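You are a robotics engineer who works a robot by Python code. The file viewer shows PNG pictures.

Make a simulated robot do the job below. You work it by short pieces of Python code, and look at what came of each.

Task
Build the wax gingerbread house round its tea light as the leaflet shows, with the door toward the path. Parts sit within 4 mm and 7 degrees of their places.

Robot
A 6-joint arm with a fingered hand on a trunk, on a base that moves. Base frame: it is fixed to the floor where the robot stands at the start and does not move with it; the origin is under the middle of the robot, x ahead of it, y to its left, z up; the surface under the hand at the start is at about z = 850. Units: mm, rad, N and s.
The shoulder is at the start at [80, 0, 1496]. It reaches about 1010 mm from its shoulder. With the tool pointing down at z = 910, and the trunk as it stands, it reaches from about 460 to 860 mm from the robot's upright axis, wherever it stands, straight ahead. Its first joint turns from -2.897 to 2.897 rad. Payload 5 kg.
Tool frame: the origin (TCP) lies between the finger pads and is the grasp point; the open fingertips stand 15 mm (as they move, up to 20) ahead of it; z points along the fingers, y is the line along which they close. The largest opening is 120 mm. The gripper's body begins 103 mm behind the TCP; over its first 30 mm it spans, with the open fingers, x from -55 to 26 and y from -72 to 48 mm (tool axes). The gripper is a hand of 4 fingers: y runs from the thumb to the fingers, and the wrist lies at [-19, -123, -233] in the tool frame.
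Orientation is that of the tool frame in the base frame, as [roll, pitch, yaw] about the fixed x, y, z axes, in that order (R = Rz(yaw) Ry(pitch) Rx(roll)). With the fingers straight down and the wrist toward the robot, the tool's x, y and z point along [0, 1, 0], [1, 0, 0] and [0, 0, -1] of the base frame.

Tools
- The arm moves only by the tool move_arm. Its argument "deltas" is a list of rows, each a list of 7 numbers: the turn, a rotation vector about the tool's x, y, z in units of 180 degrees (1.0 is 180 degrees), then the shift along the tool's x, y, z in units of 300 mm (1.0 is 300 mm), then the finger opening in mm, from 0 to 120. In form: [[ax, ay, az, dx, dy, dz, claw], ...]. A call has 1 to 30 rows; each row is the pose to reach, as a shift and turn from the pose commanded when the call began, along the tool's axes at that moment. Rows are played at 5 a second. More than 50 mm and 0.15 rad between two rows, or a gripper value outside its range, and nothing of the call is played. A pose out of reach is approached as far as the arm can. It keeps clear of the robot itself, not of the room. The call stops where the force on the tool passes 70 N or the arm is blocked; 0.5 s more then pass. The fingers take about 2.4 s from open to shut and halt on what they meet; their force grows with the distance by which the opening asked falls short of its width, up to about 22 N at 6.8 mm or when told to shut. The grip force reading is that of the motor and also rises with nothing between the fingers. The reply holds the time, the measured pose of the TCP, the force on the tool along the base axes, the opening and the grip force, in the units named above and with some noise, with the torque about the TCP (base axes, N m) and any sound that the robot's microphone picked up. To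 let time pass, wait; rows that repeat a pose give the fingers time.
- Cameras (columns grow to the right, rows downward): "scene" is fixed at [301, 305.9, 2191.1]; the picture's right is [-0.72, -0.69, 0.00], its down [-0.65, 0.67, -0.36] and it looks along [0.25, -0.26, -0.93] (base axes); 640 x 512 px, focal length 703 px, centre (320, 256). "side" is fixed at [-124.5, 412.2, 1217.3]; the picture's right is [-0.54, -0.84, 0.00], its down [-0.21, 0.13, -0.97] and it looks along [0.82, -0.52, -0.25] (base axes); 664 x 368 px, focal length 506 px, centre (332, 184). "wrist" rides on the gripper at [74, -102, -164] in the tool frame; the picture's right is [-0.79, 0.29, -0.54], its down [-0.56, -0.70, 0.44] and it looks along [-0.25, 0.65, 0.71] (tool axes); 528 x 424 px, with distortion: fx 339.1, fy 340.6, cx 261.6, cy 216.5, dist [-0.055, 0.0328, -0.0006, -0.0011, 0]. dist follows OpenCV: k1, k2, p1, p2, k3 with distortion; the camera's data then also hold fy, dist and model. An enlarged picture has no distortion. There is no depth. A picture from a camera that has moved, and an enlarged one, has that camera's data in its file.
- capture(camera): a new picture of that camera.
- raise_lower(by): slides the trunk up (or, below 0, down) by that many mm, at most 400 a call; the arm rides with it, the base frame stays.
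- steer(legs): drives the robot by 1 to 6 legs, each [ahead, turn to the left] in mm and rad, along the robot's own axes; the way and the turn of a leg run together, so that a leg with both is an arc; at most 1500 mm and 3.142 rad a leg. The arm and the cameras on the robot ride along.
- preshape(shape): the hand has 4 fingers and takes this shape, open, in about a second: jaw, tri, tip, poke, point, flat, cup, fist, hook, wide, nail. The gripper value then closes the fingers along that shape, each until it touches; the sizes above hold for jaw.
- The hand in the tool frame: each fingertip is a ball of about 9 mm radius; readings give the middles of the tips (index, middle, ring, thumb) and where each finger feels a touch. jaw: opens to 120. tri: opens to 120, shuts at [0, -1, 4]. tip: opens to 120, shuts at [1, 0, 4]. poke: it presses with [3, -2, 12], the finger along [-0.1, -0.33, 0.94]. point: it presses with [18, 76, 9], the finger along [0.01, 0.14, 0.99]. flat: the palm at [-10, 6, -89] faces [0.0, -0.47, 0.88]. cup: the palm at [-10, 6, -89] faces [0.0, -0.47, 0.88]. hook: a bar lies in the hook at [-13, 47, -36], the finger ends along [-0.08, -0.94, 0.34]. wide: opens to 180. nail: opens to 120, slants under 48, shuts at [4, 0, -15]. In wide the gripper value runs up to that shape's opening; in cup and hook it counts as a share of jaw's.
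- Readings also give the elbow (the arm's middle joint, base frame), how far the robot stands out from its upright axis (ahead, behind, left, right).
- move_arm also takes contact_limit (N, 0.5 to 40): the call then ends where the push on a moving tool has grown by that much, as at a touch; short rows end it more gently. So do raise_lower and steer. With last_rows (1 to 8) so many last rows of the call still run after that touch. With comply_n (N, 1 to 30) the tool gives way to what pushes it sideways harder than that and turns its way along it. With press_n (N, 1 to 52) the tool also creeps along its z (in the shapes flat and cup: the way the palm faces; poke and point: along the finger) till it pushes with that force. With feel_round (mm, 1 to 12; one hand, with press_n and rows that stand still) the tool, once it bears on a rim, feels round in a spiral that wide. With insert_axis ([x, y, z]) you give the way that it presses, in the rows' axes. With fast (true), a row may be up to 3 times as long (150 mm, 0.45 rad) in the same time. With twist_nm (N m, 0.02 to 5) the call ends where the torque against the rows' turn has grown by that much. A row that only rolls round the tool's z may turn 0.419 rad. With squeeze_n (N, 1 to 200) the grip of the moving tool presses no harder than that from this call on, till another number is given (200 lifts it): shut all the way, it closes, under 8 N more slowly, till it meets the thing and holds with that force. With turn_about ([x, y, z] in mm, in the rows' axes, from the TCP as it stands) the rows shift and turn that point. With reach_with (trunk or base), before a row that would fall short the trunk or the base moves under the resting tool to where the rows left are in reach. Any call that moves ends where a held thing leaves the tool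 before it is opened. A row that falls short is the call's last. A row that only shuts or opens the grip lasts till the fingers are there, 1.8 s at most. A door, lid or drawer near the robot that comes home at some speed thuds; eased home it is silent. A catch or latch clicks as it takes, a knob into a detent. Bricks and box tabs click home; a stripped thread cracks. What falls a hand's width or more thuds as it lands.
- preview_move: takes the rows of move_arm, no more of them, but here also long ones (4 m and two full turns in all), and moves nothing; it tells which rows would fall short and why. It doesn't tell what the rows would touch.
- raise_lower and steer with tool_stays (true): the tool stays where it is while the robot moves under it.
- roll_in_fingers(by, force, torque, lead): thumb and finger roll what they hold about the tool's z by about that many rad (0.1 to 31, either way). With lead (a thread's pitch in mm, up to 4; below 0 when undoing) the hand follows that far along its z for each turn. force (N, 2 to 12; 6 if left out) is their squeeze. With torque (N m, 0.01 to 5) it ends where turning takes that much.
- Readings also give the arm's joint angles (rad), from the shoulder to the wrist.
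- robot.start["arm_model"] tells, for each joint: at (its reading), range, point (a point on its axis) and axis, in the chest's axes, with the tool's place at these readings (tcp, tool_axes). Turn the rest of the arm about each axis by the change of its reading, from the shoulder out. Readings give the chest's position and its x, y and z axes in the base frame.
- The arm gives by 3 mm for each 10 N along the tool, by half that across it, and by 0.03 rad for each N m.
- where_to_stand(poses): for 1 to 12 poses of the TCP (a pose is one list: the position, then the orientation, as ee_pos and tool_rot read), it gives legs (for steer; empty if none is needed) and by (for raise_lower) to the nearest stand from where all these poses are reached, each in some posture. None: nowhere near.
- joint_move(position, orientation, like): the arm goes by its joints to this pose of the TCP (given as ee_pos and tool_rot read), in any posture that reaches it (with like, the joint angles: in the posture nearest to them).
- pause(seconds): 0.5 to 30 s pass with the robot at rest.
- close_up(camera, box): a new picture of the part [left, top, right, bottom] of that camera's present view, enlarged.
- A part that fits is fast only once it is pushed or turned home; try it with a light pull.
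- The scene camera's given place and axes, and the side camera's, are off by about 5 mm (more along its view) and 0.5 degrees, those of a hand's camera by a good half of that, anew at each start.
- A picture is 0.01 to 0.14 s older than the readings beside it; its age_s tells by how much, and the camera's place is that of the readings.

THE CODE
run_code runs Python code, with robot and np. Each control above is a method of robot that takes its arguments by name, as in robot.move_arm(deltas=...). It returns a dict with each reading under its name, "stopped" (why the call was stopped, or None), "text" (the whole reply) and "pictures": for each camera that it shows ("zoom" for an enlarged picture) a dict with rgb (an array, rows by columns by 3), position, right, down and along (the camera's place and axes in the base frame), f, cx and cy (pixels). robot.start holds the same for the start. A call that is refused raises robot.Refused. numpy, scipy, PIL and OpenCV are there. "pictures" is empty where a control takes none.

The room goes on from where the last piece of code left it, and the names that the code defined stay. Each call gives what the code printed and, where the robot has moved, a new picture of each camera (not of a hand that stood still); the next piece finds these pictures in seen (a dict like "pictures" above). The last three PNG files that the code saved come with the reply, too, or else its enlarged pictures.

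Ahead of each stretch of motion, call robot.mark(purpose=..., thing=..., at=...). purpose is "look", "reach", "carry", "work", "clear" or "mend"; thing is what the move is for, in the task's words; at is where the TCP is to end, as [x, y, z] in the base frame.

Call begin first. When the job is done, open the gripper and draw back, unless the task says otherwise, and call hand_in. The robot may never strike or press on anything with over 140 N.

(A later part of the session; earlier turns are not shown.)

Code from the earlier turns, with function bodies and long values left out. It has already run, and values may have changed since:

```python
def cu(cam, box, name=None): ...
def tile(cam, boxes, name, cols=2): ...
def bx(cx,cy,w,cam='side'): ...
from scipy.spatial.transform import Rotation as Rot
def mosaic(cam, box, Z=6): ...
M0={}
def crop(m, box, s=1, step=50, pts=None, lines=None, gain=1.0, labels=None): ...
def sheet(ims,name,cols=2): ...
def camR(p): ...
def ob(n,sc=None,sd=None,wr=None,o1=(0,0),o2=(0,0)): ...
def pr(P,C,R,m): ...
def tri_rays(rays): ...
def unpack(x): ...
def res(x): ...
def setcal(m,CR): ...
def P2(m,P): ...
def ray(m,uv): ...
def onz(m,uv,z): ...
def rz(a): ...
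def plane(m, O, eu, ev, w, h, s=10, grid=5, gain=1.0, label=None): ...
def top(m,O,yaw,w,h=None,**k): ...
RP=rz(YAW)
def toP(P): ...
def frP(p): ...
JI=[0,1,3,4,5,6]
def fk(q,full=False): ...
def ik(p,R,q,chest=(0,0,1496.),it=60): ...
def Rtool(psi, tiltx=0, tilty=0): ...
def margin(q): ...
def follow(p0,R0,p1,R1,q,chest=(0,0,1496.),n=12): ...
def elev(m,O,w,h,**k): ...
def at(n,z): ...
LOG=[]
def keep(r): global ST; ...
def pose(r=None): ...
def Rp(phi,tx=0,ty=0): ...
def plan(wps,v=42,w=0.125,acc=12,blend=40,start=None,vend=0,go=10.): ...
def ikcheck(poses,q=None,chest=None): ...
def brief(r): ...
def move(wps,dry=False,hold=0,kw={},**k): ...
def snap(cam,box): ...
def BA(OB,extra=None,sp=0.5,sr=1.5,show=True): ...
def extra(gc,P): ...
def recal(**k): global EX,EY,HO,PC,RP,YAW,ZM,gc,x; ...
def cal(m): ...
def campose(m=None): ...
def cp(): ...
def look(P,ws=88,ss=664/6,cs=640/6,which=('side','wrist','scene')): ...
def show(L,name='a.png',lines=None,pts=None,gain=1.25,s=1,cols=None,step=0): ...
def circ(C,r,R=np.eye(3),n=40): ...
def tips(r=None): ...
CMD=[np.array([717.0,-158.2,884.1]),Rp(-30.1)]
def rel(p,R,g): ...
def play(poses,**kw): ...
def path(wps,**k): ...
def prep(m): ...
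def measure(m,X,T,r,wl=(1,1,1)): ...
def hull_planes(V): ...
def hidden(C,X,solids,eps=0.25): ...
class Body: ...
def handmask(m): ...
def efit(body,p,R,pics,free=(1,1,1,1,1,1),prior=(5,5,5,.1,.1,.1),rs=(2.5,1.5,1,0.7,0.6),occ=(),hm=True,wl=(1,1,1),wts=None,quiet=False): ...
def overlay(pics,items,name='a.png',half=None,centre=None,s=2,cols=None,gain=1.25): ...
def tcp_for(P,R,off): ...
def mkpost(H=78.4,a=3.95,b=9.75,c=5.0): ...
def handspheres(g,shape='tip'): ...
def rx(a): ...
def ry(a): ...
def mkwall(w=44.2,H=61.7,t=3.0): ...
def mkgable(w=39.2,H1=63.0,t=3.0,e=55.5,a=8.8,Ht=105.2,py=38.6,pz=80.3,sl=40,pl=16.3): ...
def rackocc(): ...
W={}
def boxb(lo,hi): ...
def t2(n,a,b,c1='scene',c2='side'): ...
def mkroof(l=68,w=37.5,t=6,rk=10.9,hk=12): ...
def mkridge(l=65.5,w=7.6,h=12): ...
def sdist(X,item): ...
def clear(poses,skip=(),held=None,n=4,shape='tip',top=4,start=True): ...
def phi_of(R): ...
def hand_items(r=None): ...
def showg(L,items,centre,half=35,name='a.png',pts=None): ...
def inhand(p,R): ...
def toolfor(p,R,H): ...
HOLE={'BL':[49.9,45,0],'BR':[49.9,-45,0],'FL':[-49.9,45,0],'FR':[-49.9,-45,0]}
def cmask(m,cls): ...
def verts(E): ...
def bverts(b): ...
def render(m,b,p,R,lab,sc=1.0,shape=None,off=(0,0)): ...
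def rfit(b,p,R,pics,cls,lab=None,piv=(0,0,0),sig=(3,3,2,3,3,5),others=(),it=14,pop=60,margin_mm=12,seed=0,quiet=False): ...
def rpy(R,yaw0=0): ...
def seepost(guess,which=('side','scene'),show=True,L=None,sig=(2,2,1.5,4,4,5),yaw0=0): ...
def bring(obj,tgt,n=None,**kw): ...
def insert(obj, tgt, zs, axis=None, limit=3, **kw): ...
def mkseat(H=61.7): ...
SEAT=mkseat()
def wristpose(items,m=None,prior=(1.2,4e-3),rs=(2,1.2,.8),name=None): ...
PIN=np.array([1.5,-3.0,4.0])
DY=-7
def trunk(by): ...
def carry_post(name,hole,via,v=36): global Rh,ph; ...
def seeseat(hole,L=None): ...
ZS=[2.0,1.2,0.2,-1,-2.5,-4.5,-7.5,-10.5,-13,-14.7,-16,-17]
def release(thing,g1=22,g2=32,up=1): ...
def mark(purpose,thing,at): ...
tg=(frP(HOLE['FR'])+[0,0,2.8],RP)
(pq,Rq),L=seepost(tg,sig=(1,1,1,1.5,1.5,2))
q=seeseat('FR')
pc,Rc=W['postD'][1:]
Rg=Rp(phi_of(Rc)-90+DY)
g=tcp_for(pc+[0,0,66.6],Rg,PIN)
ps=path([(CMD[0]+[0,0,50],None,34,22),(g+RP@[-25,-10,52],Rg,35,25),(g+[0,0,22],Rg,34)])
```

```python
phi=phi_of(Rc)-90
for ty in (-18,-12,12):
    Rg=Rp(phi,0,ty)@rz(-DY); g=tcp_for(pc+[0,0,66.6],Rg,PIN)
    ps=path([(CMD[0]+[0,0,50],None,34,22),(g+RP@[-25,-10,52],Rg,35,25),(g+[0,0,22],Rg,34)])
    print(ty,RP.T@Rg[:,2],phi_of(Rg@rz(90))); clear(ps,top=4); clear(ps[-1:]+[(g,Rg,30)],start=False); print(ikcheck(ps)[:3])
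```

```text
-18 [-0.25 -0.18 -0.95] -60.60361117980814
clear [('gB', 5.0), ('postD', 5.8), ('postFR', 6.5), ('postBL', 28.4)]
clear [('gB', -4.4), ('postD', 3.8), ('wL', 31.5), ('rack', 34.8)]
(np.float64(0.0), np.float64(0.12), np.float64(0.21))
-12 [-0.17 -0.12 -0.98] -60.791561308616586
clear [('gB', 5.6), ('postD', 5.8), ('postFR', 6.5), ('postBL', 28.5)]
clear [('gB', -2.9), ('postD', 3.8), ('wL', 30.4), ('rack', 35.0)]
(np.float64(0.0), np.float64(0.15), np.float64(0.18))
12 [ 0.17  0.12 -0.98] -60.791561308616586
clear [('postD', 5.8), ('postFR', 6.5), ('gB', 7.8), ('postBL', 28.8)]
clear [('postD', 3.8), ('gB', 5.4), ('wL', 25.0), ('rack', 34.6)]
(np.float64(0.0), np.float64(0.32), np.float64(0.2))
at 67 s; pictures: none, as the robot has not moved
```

```python
best=None
for tx in (-5,0,5):
    Rg=Rp(phi,tx,15)@rz(-DY); g=tcp_for(pc+[0,0,66.6],Rg,PIN)
    print(tx,RP.T@Rg[:,2]); clear([(g+[0,0,22],Rg,34),(g,Rg,30)],start=False)
Rg=Rp(phi,-3,15)@rz(-DY); g=tcp_for(pc+[0,0,66.6],Rg,PIN)
ps=path([(CMD[0]+[0,0,50],None,34,22),(g+RP@[-25,-10,52],Rg,35,25),(g+[0,0,22],Rg,34)])
clear(ps); clear(ps[-1:]+[(g,Rg,30)],start=False); mark('reach','corner post',g)
r=play(ps)
pt,Rt,m=wristpose([W['postD'],W['gB'],W['wL'],W['pM'],W['snow']],name='a.png')
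L=look(pc+[0,0,80],ws=130,which=('side','scene'))
showg(L,[W['postD']],pc+[0,0,85],half=45,name='b.png')
```

```text
-5 [ 0.26  0.08 -0.96]
clear [('postD', 3.7), ('gB', 8.6), ('wL', 26.0), ('rack', 33.6)]
0 [ 0.21  0.15 -0.97]
clear [('postD', 3.8), ('gB', 6.5), ('wL', 24.3), ('rack', 34.3)]
5 [ 0.16  0.22 -0.96]
clear [('gB', 3.5), ('postD', 3.7), ('wL', 20.7), ('rack', 32.1)]
clear [('postD', 5.8), ('postFR', 6.5), ('gB', 9.2), ('postBL', 29.6)]
clear [('postD', 3.8), ('gB', 7.8), ('wL', 25.4), ('rack', 34.4)]
rows 15 ik [0.0, 0.38, 0.2]
t 70.5 pos [705.8 190.7 955.8] P [153.9  278.72  69.04] phi -61.68 zdir [0.239, 0.112, -0.964] F [-0.1, -0.9, -0.4] open 32.1 gf 0.1 stopped None
   tips [0.8, 25.6, 5.7]  [0.5, -27.6, 3.1] chest [0.6, 0.1, 1437.6] ["joints allow a turn about the tool's z of: [1.745, -4.189]"]
   err vs cmd [-1.98 -1.21 -1.12] [ 3.37  1.48 -3.38]
wrist fit 566 / 692 tool P [153.85 279.43  70.59] vs CMD [-2.18 -0.22  0.43] rot [ 4.   -3.24  0.11] vs read [-0.05  0.71  1.55] vs given [1.23 1.18 1.1 ]
at 70 s; pictures: scene, wrist, side, a.png, b.png
```

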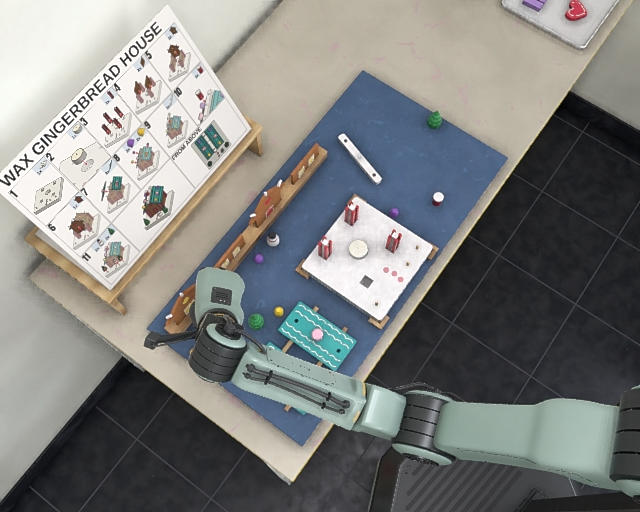

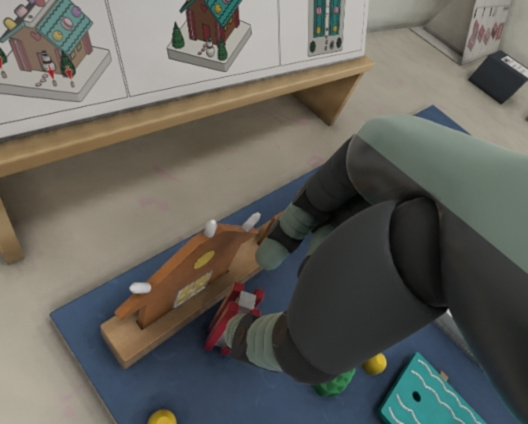

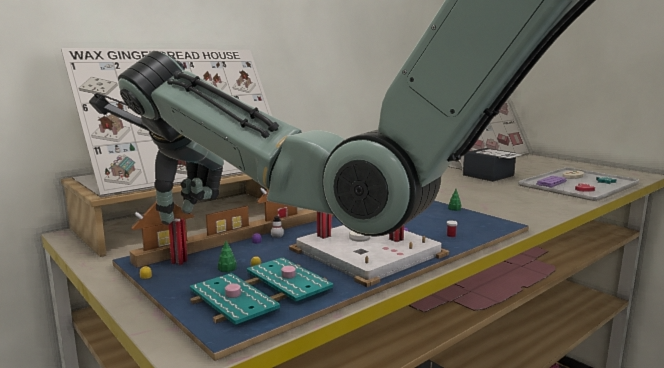

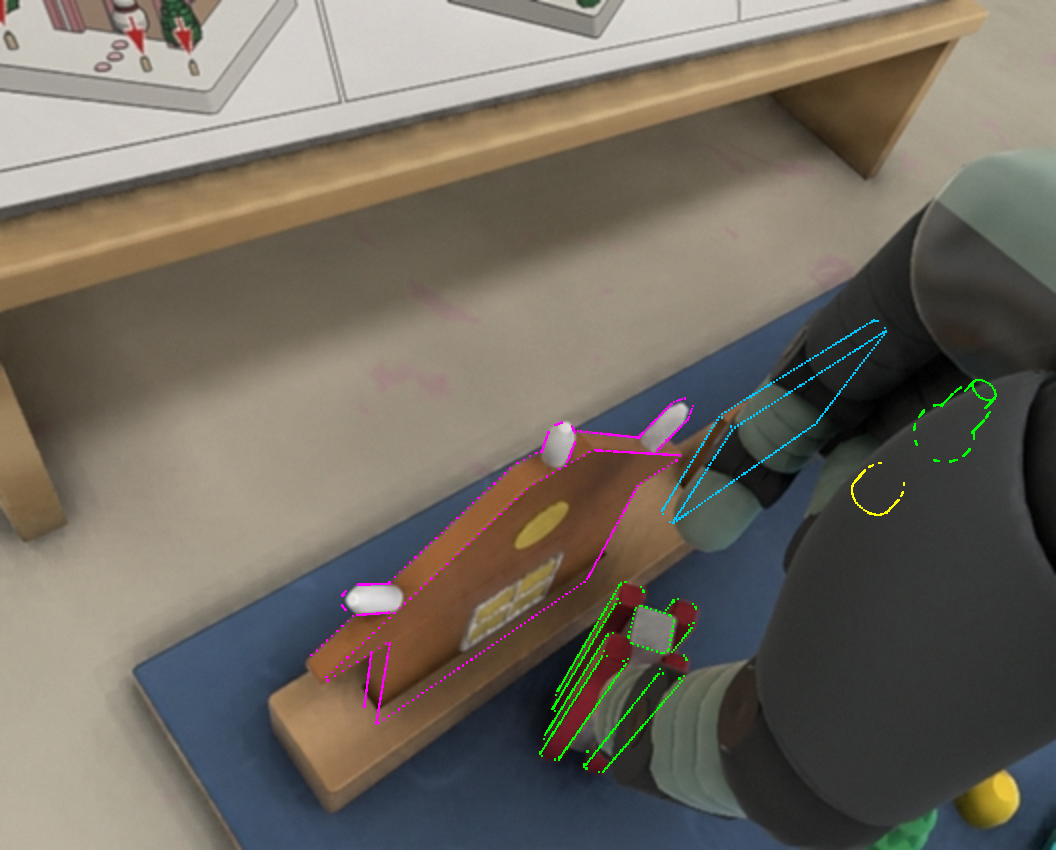

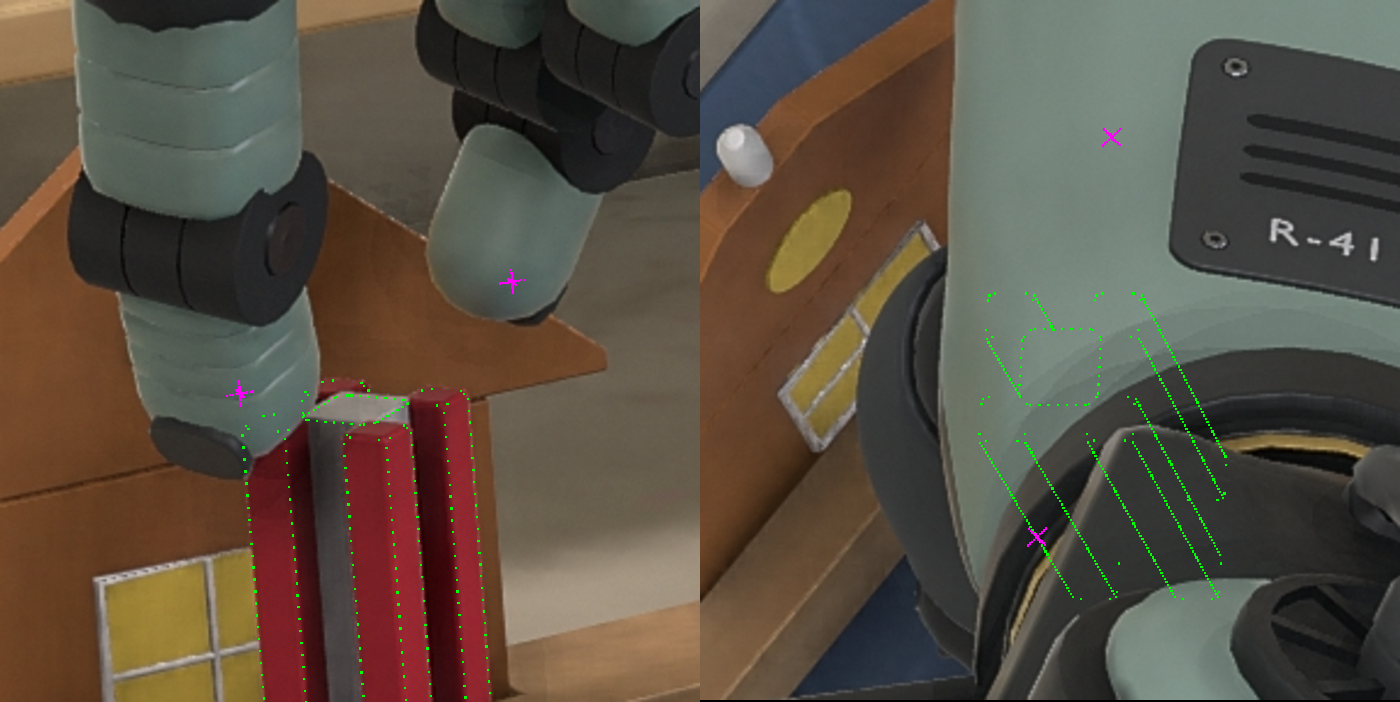

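```python
def rebase(pt,k=1.0): CMD[0]=CMD[0]+k*(pt-CMD[0])
rebase(pt,0.9)
g2=g+Rg@np.array([0,-0.5,0])
ps=path([(g2+[0,0,11],Rg,31),(g2,Rg,28)],v=14,acc=6)
r=play(ps+[(g2,Rg,0),(g2,Rg,0)],squeeze_n=8)
assert 9<r['opening']<22 and r['grasp_force']>2.5
Hr=Rg.T@Rc@rz(-90); Hr=Hr@Rot.from_rotvec(np.radians([-1.5,2.5,1])).as_matrix(); H=(np.array([1.5,-2.5,3.5])-Hr@[0,0,66.6],Hr)
r=carry_post('postD','FL',[(CMD[0]+RP@[-8,0,40],None,0,18),(frP([60,190,112]),Rp(-40,0,15),0,40)])
(pq,Rq),L=seepost((frP(HOLE['FL'])+[0,0,9],RP))
```

```text
rows 7 ik [0.0, 0.46, 0.02]
t 73.3 pos [708.4 193.1 933. ] P [156.8  280.75  46.24] phi -61.68 zdir [0.239, 0.112, -0.964] F [0.5, -0.1, -0.9] open 16.8 gf 6.3 stopped None
   tips [2.1, 15.9, 3.9]  [0.9, -17.7, 3.5] chest [0.7, 0.2, 1437.6] ['mean force: [-0.1, 0.34, -0.18]', 'touch: [[3.5, 10.0, 3.9], -, -, [3.2, -10.3, 3.7]]', "joints allow a turn about the tool's z of: [1.571, -3.665]"]
   err vs cmd [ 0.92  0.78 -1.91] [ 3.37  1.48 -3.38]
clear [('held-mat', 1.1), ('held-treeL', 4.7), ('held-plate', 9.0), ('gB', 9.3), ('held-rack', 10.7)]
rows 15 ik [0.0, 0.4, 0.18]
t 76.7 pos [538.5 -70.1 964. ] P [-47.34  43.12  77.24] phi -8.69 zdir [0.095, 0.283, -0.954] F [0.7, 0.0, 0.0] open 16.3 gf 7.8 stopped None
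   tips [2.0, 16.0, 4.7]  [-0.1, -16.5, 2.6] chest [0.7, -0.1, 1437.6] ['touch: [[2.4, 9.8, 4.7], -, -, [2.7, -9.9, 3.8]]', "joints allow a turn about the tool's z of: [1.396, -1.222]"]
   err vs cmd [ 0.5   0.98 -1.4 ] [ 0.21  5.02 -1.41]
region P [-47.52  47.42  10.23] score -1266
fit P [-47.76  48.05   9.98] rot deg (plate axes) [ 2.31  0.59 -4.91] ['side 285/320', 'scene 305/340']
tilt/yaw [ 2.31  0.59 -4.91]
at 77 s; pictures: scene, wrist, side, a.png
```

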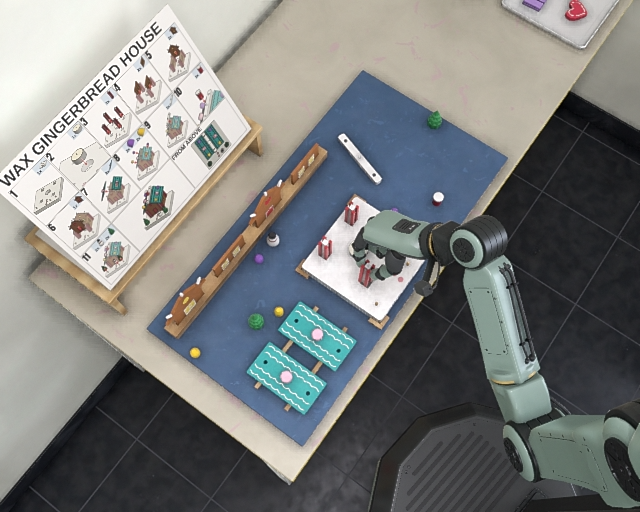

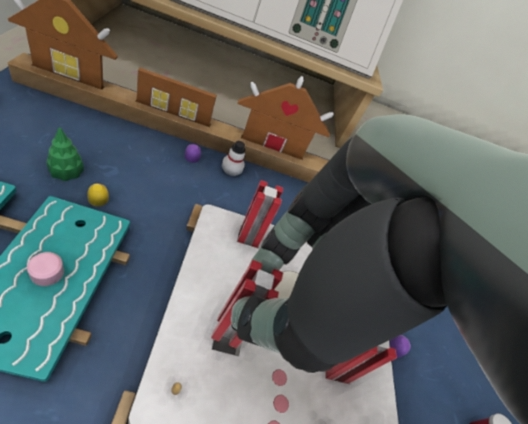

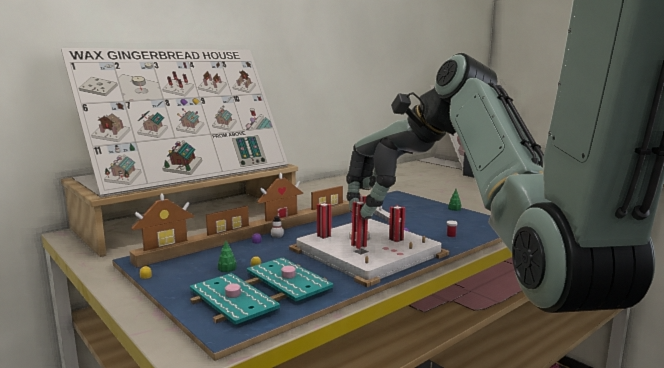

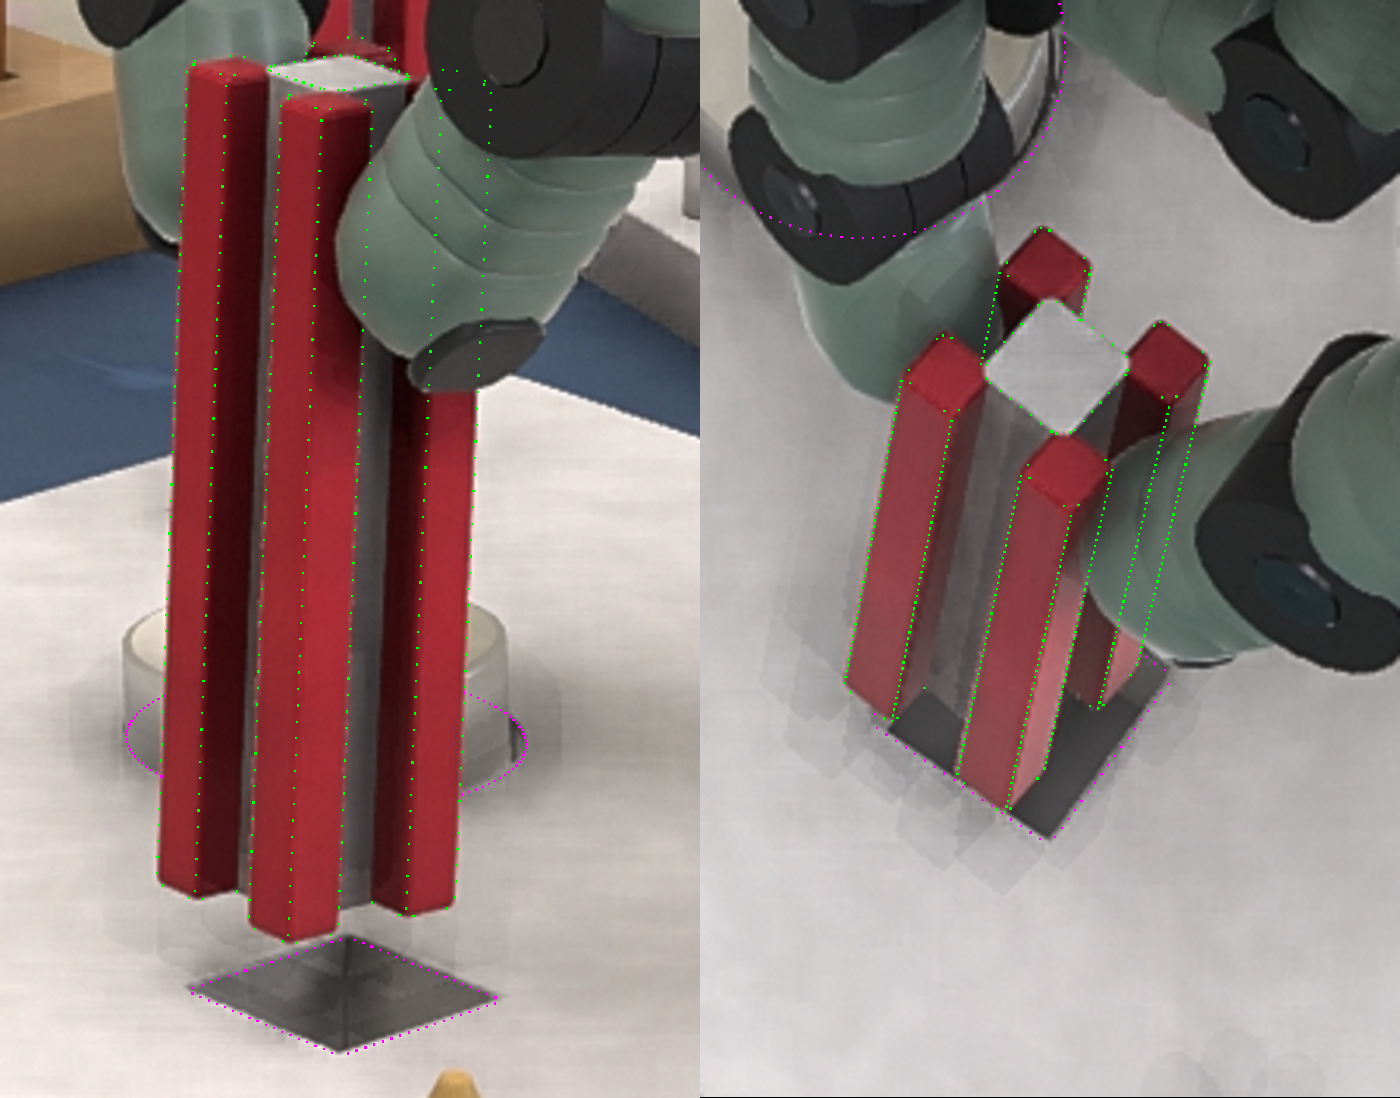

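```python
SQ=Body().poly([[a*10.3,b*10.3,0] for a,b in ((1,1),(1,-1),(-1,-1),(-1,1))])
hp,_=efit(SQ,frP(HOLE['FL']),RP,[M0['scene'],M0['side']],free=(1,1,0,0,0,0),hm=False,rs=(1,.6))
for h in ('FR','BL','BR'): efit(SQ,frP(HOLE[h]),RP,[M0['scene'],M0['side']],free=(1,1,0,0,0,0),hm=False,rs=(1,.6))
tg=(hp+[0,0,2.8],RP)
r=bring((pq,Rq),tg)
(pq,Rq),L=seepost(tg,sig=(1,1,1,1.5,1.5,2))
```

```text
fit P [-49.9   44.93   0.  ] rot deg (plate axes) [0. 0. 0.] ['scene 72/72', 'side 72/72']
fit P [-49.95 -44.94   0.  ] rot deg (plate axes) [0. 0. 0.] ['scene 72/72', 'side 72/72']
fit P [49.98 44.97  0.  ] rot deg (plate axes) [0. 0. 0.] ['scene 72/72', 'side 72/72']
fit P [ 49.93 -44.93   0.  ] rot deg (plate axes) [0. 0. 0.] ['scene 72/72', 'side 72/72']
rows 3 ik [0.0, 0.47, 0.05]
t 77.6 pos [537.5 -71.  956. ] P [-48.45  42.37  69.24] phi -3.57 zdir [0.091, 0.255, -0.963] F [-0.1, 0.6, -0.3] open 16.3 gf 8.1 stopped None
   tips [2.0, 16.0, 4.7]  [-0.1, -16.5, 2.6] chest [0.6, 0.1, 1437.6] ['touch: [[2.4, 10.3, 4.3], -, -, [3.5, -10.1, 3.5]]', "joints allow a turn about the tool's z of: [1.396, -1.222]"]
   err vs cmd [ 1.89  0.78 -2.4 ] [ 3.99 -4.85  0.03]
region P [-46.53  44.62   3.84] score -1287
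fit P [-47.31  44.98   3.54] rot deg (plate axes) [ 0.12 -0.59  0.03] ['side 294/339', 'scene 303/339']
tilt/yaw [ 0.12 -0.59  0.03]
at 78 s; pictures: scene, wrist, side, a.png
```

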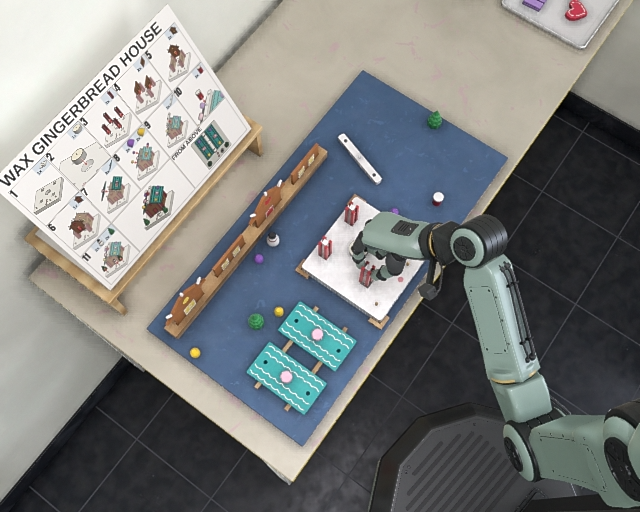

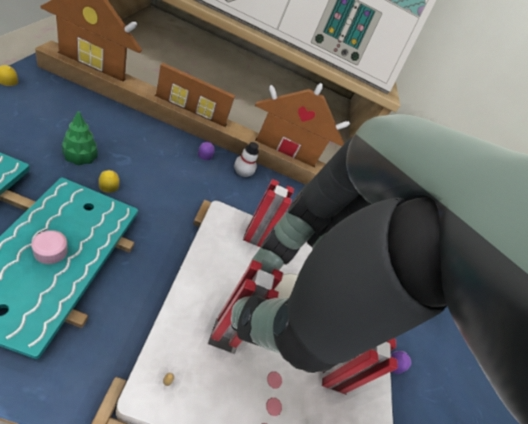

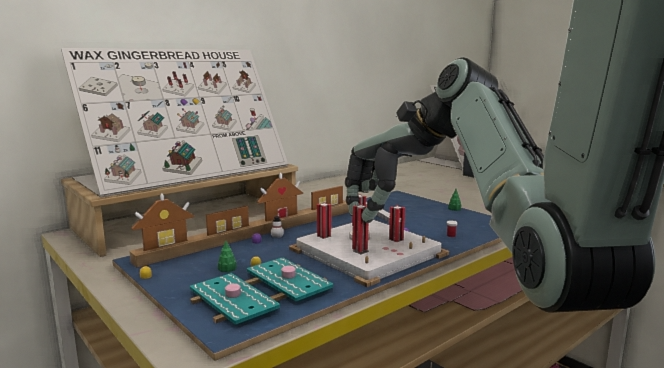

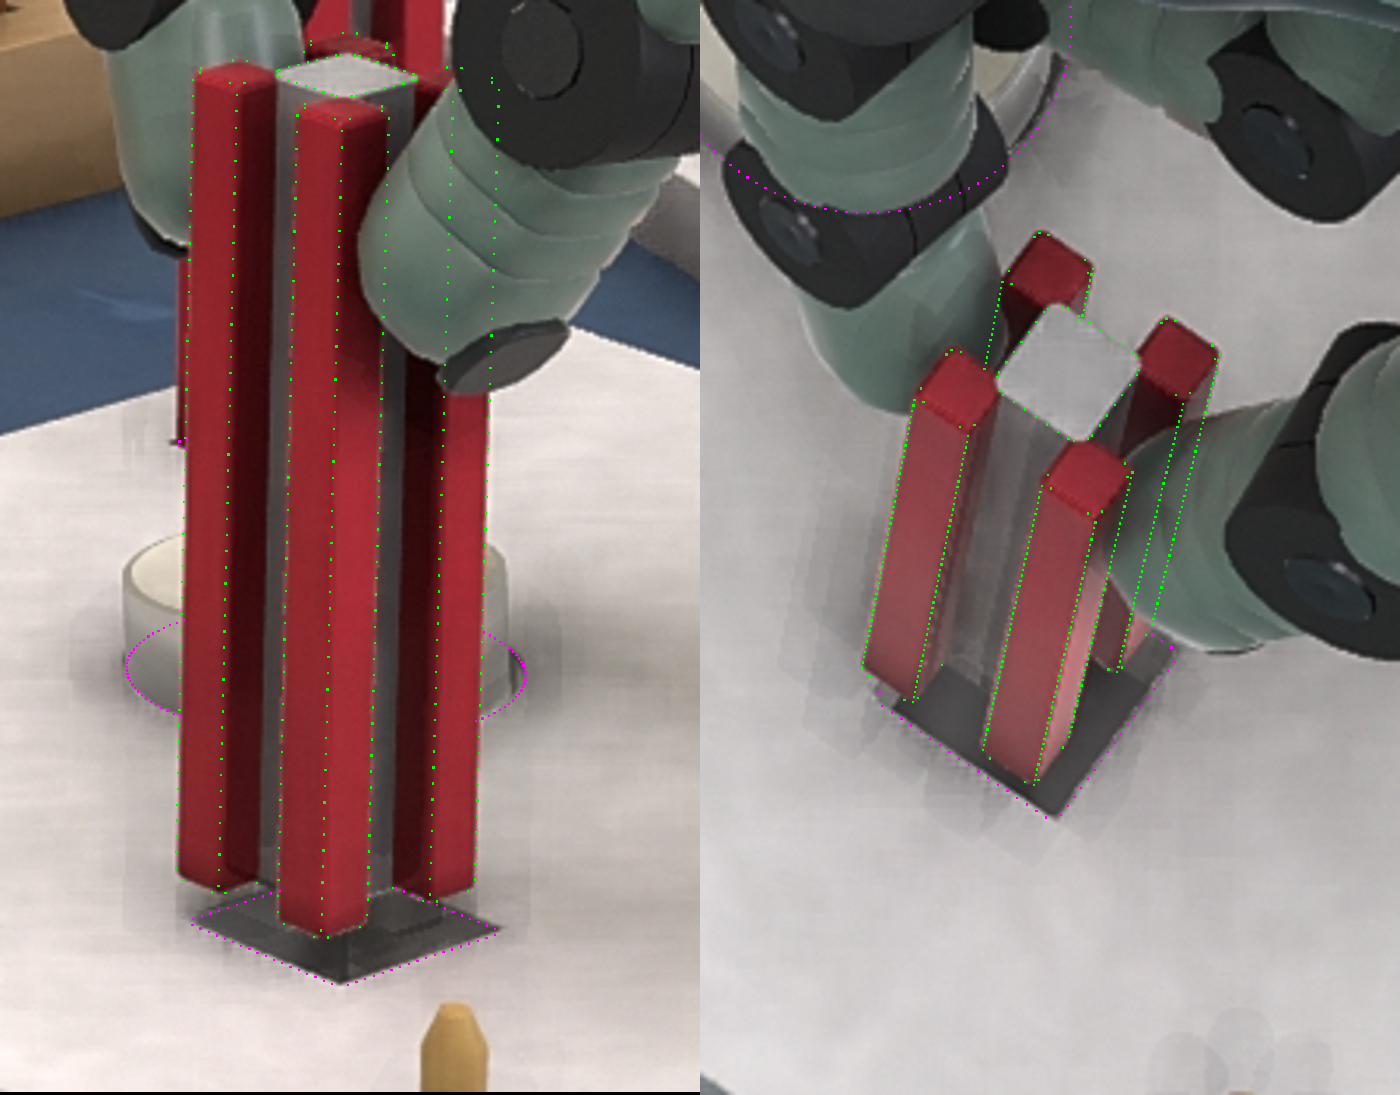

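```python
ERR={7.6:([-0.8,0.8,-1.4],[7.51,5.13,-0.96]),10.5:([-0.39,-1.62,-0.69],[6.9,1.34,-0.95]),11.3:([-1.17,-0.51,-1.29],[3.9,1.34,-0.95]),14.3:([-0.17,0.29,-0.89],[3.9,1.34,-0.95]),15.8:([0.75,0.42,1.31],[3.3,3.44,-0.94]),
23.8:([-0.83,-1.12,-1.7],[4.45,1.51,3.92]),25.1:([0.53,-0.65,-0.6],[1.13,4.16,5.91]),26.6:([0.43,-0.75,-1],[2.36,2.27,-4.08]),30.7:([-0.54,-2.29,-1.16],[0.96,2.61,-6.37]),31.4:([-0.11,-0.63,-1.84],[-2.01,0.66,2.68]),33.8:([-0.54,-0.22,-0.56],[-3.52,-1.03,3.06]),35.5:([0.36,-1.12,-1.66],[-3.52,-1.03,3.06]),
38.9:([-0.52,-0.09,-0.8],[5.78,-2.27,1.24]),41.7:([-1.64,-0.56,-1.4],[4.48,-4.03,1.24]),43.2:([-2.3,-0.55,-1.7],[4.48,-4.03,1.24]),46.5:([-0.53,-0.05,-1.66],[1.96,4.61,5.58]),47.7:([-2.71,0.15,-1.2],[6.44,4.02,-2.74]),50.5:([-0.58,0.6,-0.18],[-2.64,-1.53,2.83]),52.2:([-0.68,0.6,-1.18],[-2.58,1.45,3.14]),
55.2:([-0.35,0.4,-2.4],[7.01,0.42,-0.17]),57.9:([-1.3,-1.69,-2.4],[4.96,-1.72,-2.17]),61.0:([-1.22,0.55,-1.11],[4.29,3.9,-2.92]),62.1:([-1.92,-0.41,-1.23],[3.57,0.11,2.44]),70.5:([-1.98,-1.21,-1.12],[3.37,1.48,-3.38]),76.7:([0.5,0.98,-1.4],[0.21,5.02,-1.41]),77.6:([1.89,0.78,-2.4],[3.99,-4.85,0.03])}
def jac(q):
    pp,RR,pts,axs=fk(q,True); return np.vstack([np.cross(axs,pp-pts).T,axs.T])
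prev=None
for l in LOG:
    q=np.array(l['joint angles'])
    if l['time_s'] in ERR:
        e=ERR[l['time_s']]; dq=np.linalg.solve(jac(q),np.r_[e[0],np.array(e[1])/1000])*1000
        pf,Rf=fk(q); pf=pf+l['chest position']; p,R=pose(l)
        print(l['time_s'],'err q',np.round(dq,1),'moved',np.round((q-prev)[JI]*1000).astype(int),'read-fk',np.round(p-pf,1),np.round(1000*Rot.from_matrix(R@Rf.T).as_rotvec(),1))
    prev=q
```

```text
7.6 err q [ 1.3  1.9 -4.6  6.3 -4.  -0.5] moved [  0   0 -11   0   9   2] read-fk [ 0.4  0.8 -0.8] [1.4 0.2 1.3]
10.5 err q [ 6.8  2.3 -5.6  8.2 -2.1 -3.9] moved [ 134 -259  447  494 -307 -832] read-fk [ 1.1 -0.6 -0.5] [ 0.7 -0.8 -0.1]
11.3 err q [ 3.6 -1.2 -2.4  4.2  0.1 -2.2] moved [ 2 -7 -5  2  8 -7] read-fk [ 0.7 -0.  -0.4] [ 0.6 -2.9 -1.1]
14.3 err q [ 1.   0.4 -3.3  2.9  0.4  0.5] moved [ 0  0  3  0 -5  2] read-fk [ 1.3 -0.4 -0.3] [-0.9 -1.4 -1. ]
15.8 err q [-0.6  4.2 -1.   0.2 -6.3  4.8] moved [-33  43 -14 -21 -16  42] read-fk [1.8 0.1 1.6] [-0.3 -1.  -1.4]
23.8 err q [ 3.5 -3.6  3.5  4.9  3.3 -6.6] moved [ -371   555  -784 -1019  -241  2101] read-fk [ 0.  -0.4 -0.7] [ 3.7 -3.1 -1.1]
25.1 err q [ 1.8  3.7 -7.9  1.4  4.7 -6.1] moved [  0  14 -87  -2  59  46] read-fk [ 1.1  0.5 -0.2] [-0.4  1.3  2.3]
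26.6 err q [  1.9   6.9 -15.1   2.1   3.5   5.3] moved [  0   5 -10  -2  -2   8] read-fk [ 1.2  1.  -0.6] [ 2.5 -2.4 -0.2]
30.7 err q [ 3.9 -0.  -2.6 -1.1  0.2  2.5] moved [  199  -572  1022   763   149 -1710] read-fk [-0.5 -1.9 -0.9] [-0.   2.2 -1.2]
31.4 err q [ 1.  -0.5 -4.5  0.7  3.8 -5.2] moved [ 40  12 -40  82  14 -14] read-fk [ 0.1  0.6 -1.8] [ 1.3 -0.6 -0.3]
33.8 err q [-0.1 -1.9  0.9 -0.8  2.  -4.5] moved [ -2 -15 -38  -4  63  10] read-fk [-1.4  1.  -1.8] [0.8 1.5 2.1]
35.5 err q [ 1.4  0.1 -5.1  0.4  5.6 -6.8] moved [ 0 -2  0  0  0 -1] read-fk [ 0.7 -0.2 -0.8] [ 1.  -0.4  1.3]
38.9 err q [ 2.8 -0.2 -1.8  8.7  0.8 -4.3] moved [ 368  703 -950 -228  261  248] read-fk [ 0.3  0.6 -1. ] [-0.3 -0.2  1.5]
41.7 err q [ 4.3 -5.8  6.9 10.3  0.  -7.1] moved [   2   16 -100   -2   83    3] read-fk [ 0.2  0.1 -0. ] [ 1.4 -1.5  0.9]
43.2 err q [ 4.8 -8.9 12.3 10.8 -2.3 -8. ] moved [ -2   9 -19  -1   9   2] read-fk [-1.3 -0.1  0.2] [ 0.7 -2.2  0.1]
46.5 err q [ 1.8  1.2 -5.5  4.4 -2.1 -6. ] moved [-223 -581 1131  254 -588 -384] read-fk [-0.6  0.3 -0.8] [ 0.8 -0.7  3.4]
47.7 err q [ 3.4 -4.   3.1  3.6 -4.5  3.1] moved [ 54 -47   2 123  84  19] read-fk [-2.  -0.3 -0.5] [ 2.6  1.5 -2.7]
50.5 err q [-0.9 -2.7  2.9 -0.1  1.2 -3.2] moved [ -3 -16 -35  -2  56 -17] read-fk [-0.2 -0.1 -0.6] [-0.4 -1.9  0.2]
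52.2 err q [-1.2 -1.8 -0.1 -1.1  0.5 -3.4] moved [ 0  0  2  0 -2  0] read-fk [-0.4 -0.2 -1.2] [-0.1  1.1 -0.1]
55.2 err q [ 1.6  0.7 -8.6  4.5  1.9 -1.1] moved [ 474  328 -437  141 -101 -491] read-fk [ 0.3  0.2 -1.2] [ 0.9 -0.2  1.7]
57.9 err q [  5.    1.3 -10.3   5.8   4.8  -4.4] moved [  0  -5 -52   4  52 -28] read-fk [-1.4 -1.  -1.8] [ 0.5 -1.3 -0.8]
61.0 err q [ 0.7 -1.7 -0.3  0.2 -2.1  3.9] moved [-343 -459  773  -84 -173  442] read-fk [-0.   0.9 -0.5] [-0.2 -1.7  0.1]
62.1 err q [ 5.9 -3.6  0.3  7.6  0.1 -5.6] moved [ -60  -44   40 -133   74   17] read-fk [-1.  -0.  -1.5] [ 3.   0.6 -0.5]
70.5 err q [ 1.2 -5.4  6.6  2.6 -2.8  2.1] moved [-946  398 -550 -883 -106 1780] read-fk [-1.3 -0.4 -0.7] [2.5 2.2 0.6]
76.7 err q [-4.6  1.1 -3.6 -5.   0.2  4.6] moved [  921  -428   674  1117   -37 -1632] read-fk [-0.2  1.8  0.9] [ 0.7 -0.9  1.7]
77.6 err q [-0.9 -1.5 -9.1  4.7 13.1 -3.7] moved [   9    0  -23   35    7 -111] read-fk [-0.3  0.8 -0.3] [ 1.3 -1.1  2.5]
at 78 s; pictures: none, as the robot has not moved
```

```python
prev=None
for l in LOG:
    q=np.array(l['joint angles'])
    if l['time_s'] in ERR:
        e=ERR[l['time_s']]; pf,Rf=fk(q); pf=pf+[0,0,l['chest position'][2]]; p,R=pose(l)
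        ee=np.r_[e[0]-(p-pf),np.array(e[1])/1000-Rot.from_matrix(R@Rf.T).as_rotvec()]
        dq=np.linalg.solve(jac(q),ee)*1000
        print(l['time_s'],'err q',np.round(dq,1),'moved',np.round((q-prev)[JI]*1000).astype(int),'pos err',np.round(ee[:3],1),np.round(ee[3:]*1000,1))
    prev=q
```

```text
7.6 err q [ 1.7  3.2 -4.6  4.5 -5.   0.3] moved [  0   0 -11   0   9   2] pos err [-0.3  0.  -0.6] [ 6.2  4.9 -2.2]
10.5 err q [ 5.2  2.3 -3.8  6.3 -3.7 -1.7] moved [ 134 -259  447  494 -307 -832] pos err [-0.4 -1.1 -0.2] [ 6.2  2.2 -0.9]
11.3 err q [ 2.9  0.6 -2.5  2.5 -4.2 -1.1] moved [ 2 -7 -5  2  8 -7] pos err [-1.2 -0.5 -0.9] [3.3 4.3 0.2]
14.3 err q [ 0.9  0.6 -2.4  3.3 -2.4  0.9] moved [ 0  0  3  0 -5  2] pos err [-0.5  0.7 -0.6] [4.8 2.7 0.1]
15.8 err q [ 0.5  2.9 -3.8  1.7 -4.4  1.2] moved [-33  43 -14 -21 -16  42] pos err [-0.   0.3 -0.3] [3.6 4.4 0.5]
23.8 err q [ 1.7 -1.7  1.1  1.3  0.9 -7.7] moved [ -371   555  -784 -1019  -241  2101] pos err [-0.9 -0.8 -1. ] [0.8 4.6 5.1]
25.1 err q [ 2.5 -2.8  5.1  2.  -0.4 -8.1] moved [  0  14 -87  -2  59  46] pos err [-0.8 -1.1 -0.4] [1.5 2.9 3.7]
26.6 err q [ 2.5  2.1 -4.9  0.  -2.3 -0.1] moved [  0   5 -10  -2  -2   8] pos err [-1.1 -1.7 -0.4] [-0.2  4.6 -3.8]
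30.7 err q [-0.1 -1.3  1.1 -2.5  0.2  5.4] moved [  199  -572  1022   763   149 -1710] pos err [-0.5 -0.3 -0.2] [ 1.   0.5 -5.1]
31.4 err q [ 0.8 -0.6  1.5 -0.8 -2.3 -4.6] moved [ 40  12 -40  82  14 -14] pos err [-0.8 -0.7 -0.1] [-3.4  1.2  3. ]
33.8 err q [ 0.5  1.3  1.5 -2.2  0.1 -2.6] moved [ -2 -15 -38  -4  63  10] pos err [ 0.8 -1.1  1.3] [-4.3 -2.5  0.9]
35.5 err q [ 0.5 -1.2 -0.8 -2.1  2.8 -4.2] moved [ 0 -2  0  0  0 -1] pos err [-0.3 -0.9 -0.9] [-4.5 -0.6  1.7]
38.9 err q [ 3.4 -1.8  4.5  8.3 -4.1 -3.4] moved [ 368  703 -950 -228  261  248] pos err [-1.1 -0.4  0.2] [ 6.1 -2.1 -0.3]
41.7 err q [ 4.2 -9.3 14.2  7.6 -4.3 -6. ] moved [   2   16 -100   -2   83    3] pos err [-2.5 -0.6 -1.4] [ 3.  -2.5  0.3]
43.2 err q [ 3.4 -5.8  5.9  7.7 -0.5 -5.9] moved [ -2   9 -19  -1   9   2] pos err [-1.8 -0.2 -1.9] [ 3.7 -1.9  1.1]
46.5 err q [ 1.   1.1 -2.4  1.1 -4.6 -2.2] moved [-223 -581 1131  254 -588 -384] pos err [-0.9 -0.1 -0.9] [1.1 5.3 2.2]
47.7 err q [ 1.5 -1.6  0.8  2.7 -2.8  0.9] moved [ 54 -47   2 123  84  19] pos err [-1.3  0.4 -0.7] [ 3.9  2.5 -0.1]
50.5 err q [-1.1 -1.6  3.9 -1.  -2.4 -1.6] moved [ -3 -16 -35  -2  56 -17] pos err [-0.8  0.7  0.4] [-2.2  0.4  2.6]
52.2 err q [-1.1 -2.3  3.9 -0.8 -1.8 -2.6] moved [ 0  0  2  0 -2  0] pos err [-1.   0.8  0. ] [-2.5  0.4  3.2]
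55.2 err q [ 2.6 -0.7 -2.6  3.3 -1.4  1.2] moved [ 474  328 -437  141 -101 -491] pos err [-1.3  0.2 -1.2] [ 6.1  0.6 -1.9]
57.9 err q [ 2.5  1.4 -4.6  3.4 -0.1 -0.2] moved [  0  -5 -52   4  52 -28] pos err [-0.6 -0.5 -0.6] [ 4.4 -0.4 -1.4]
61.0 err q [ 3.  -0.7  0.8  0.8 -6.3  3.3] moved [-343 -459  773  -84 -173  442] pos err [-2.  -0.3 -0.6] [ 4.5  5.6 -3.1]
62.1 err q [ 4.  -1.9  3.   4.7 -2.2 -5. ] moved [ -60  -44   40 -133   74   17] pos err [-1.4 -0.4  0.3] [ 0.6 -0.5  2.9]
70.5 err q [-0.1 -3.6  4.5 -1.1 -2.2  3.4] moved [-946  398 -550 -883 -106 1780] pos err [-1.3 -0.9 -0.4] [ 0.9 -0.7 -4. ]
76.7 err q [-0.7  0.6 -5.3 -4.7  0.6  1.7] moved [  921  -428   674  1117   -37 -1632] pos err [-0.  -0.7 -2.3] [-0.5  5.9 -3.1]
77.6 err q [ 0.1 -1.3 -7.7  2.5 11.6 -2.3] moved [   9    0  -23   35    7 -111] pos err [ 1.6 -0.1 -2.1] [ 2.7 -3.7 -2.5]
at 78 s; pictures: none, as the robot has not moved
```

```python
def fkpose(r=None):
    r=r or ST; pf,Rf=fk(np.array(r['joint angles'])); return pf+[0,0,r['chest position'][2]],Rf
q0=np.array(ST['joint angles'])
r=keep(robot.pause(seconds=0.5)); brief(r); print((np.array(ST['joint angles'])-q0)[JI]*1000)
(pq,Rq),L=seepost((pq,Rq),sig=(1,1,1,1.5,1.5,2),show=False)
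```

```text
t 78.1 pos [537.4 -70.9 955.8] P [-48.54  42.48  69.04] phi -3.83 zdir [0.091, 0.253, -0.963] F [-0.1, 0.2, -0.9] open 16.3 gf 7.7 stopped None
   tips [2.0, 16.0, 4.7]  [-0.1, -16.5, 2.6] chest [0.6, 0.1, 1437.6] ['mean force: [0.09, 0.31, -0.36]', 'touch: [[2.5, 10.3, 4.5], -, -, [3.3, -9.8, 4.4]]']
[0. 0. 0. 0. 0. 1.]
region P [-46.81  45.     3.34] score -1302
fit P [-47.46  45.15   3.29] rot deg (plate axes) [ 0.16 -0.57 -0.04] ['side 284/337', 'scene 301/340']
tilt/yaw [ 0.16 -0.57 -0.04]
at 78 s; pictures: scene, wrist, side, 273_zoom.png, 274_zoom.png
```

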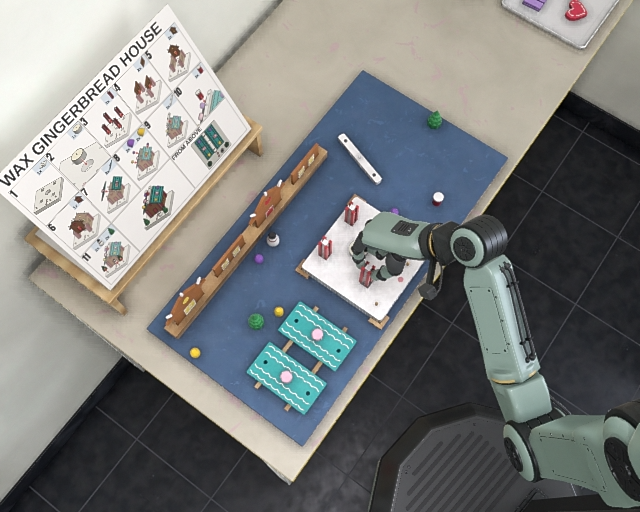

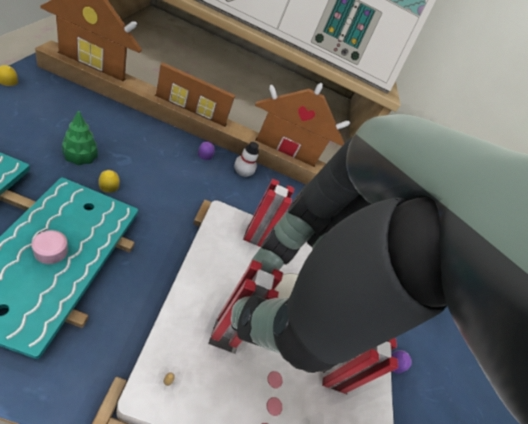

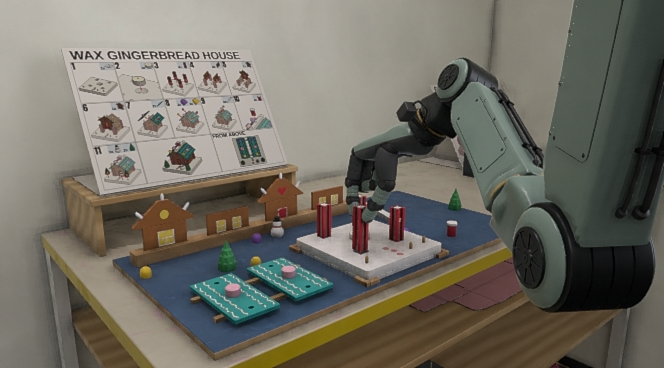

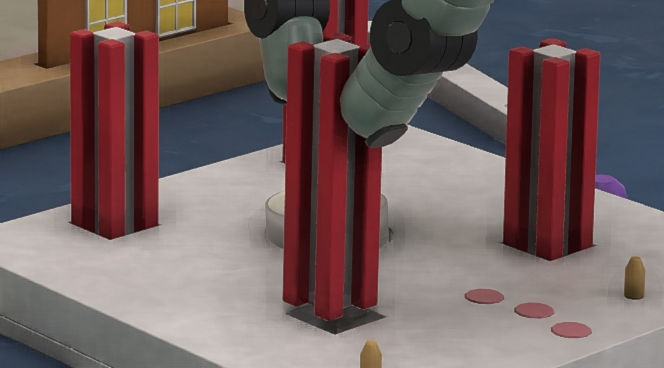

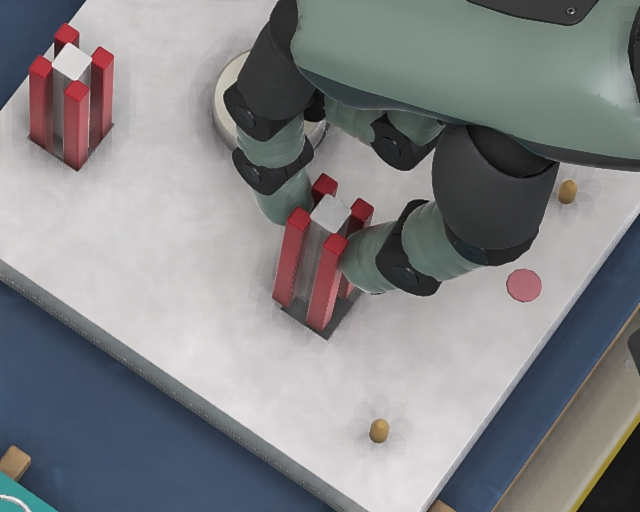

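```python
CL=[]
_play=play
def play(poses,**kw):
    r=_play(poses,**kw); CL.append((np.array(r['joint angles']),r['chest position'][2],CMD[0].copy(),CMD[1].copy(),r['stopped']))
    pf,Rf=fkpose(r); print('   fk err',(pf-CMD[0])@RP,1000*Rot.from_matrix(Rf@CMD[1].T).as_rotvec()@RP); return r
d=RP@np.array([-1.9,-0.25,-1.7])
r=play([(CMD[0]+d*k,CMD[1],0) for k in (0.5,1)])
(pq,Rq),L=seepost((pq+d,Rq),sig=(1,1,1,1.5,1.5,2))
```

```text
rows 2 ik [0.0, 0.47, 0.01]
t 78.7 pos [535.2 -71.8 955.4] P [-50.84  41.89  68.64] phi -3.83 zdir [0.091, 0.253, -0.963] F [0.6, 0.4, -0.7] open 16.3 gf 8.0 stopped None
   tips [2.0, 16.0, 4.7]  [-0.1, -16.5, 2.6] chest [0.5, 0.1, 1437.6] ['touch: [[3.2, 9.9, 4.7], -, -, [2.6, -10.4, 4.0]]', "joints allow a turn about the tool's z of: [1.396, -1.222]"]
   err vs cmd [ 1.44  0.49 -1.3 ] [ 2.89 -3.99 -4.71]
   fk err [ 1.01 -0.72 -1.71] [ 2.6  -3.25 -3.58]
region P [-47.48  44.57   2.29] score -1294
fit P [-48.33  44.94   2.01] rot deg (plate axes) [ 0.16 -2.19  1.89] ['side 302/345', 'scene 310/355']
tilt/yaw [ 0.16 -2.19  1.89]
at 79 s; pictures: scene, wrist, side, a.png
```

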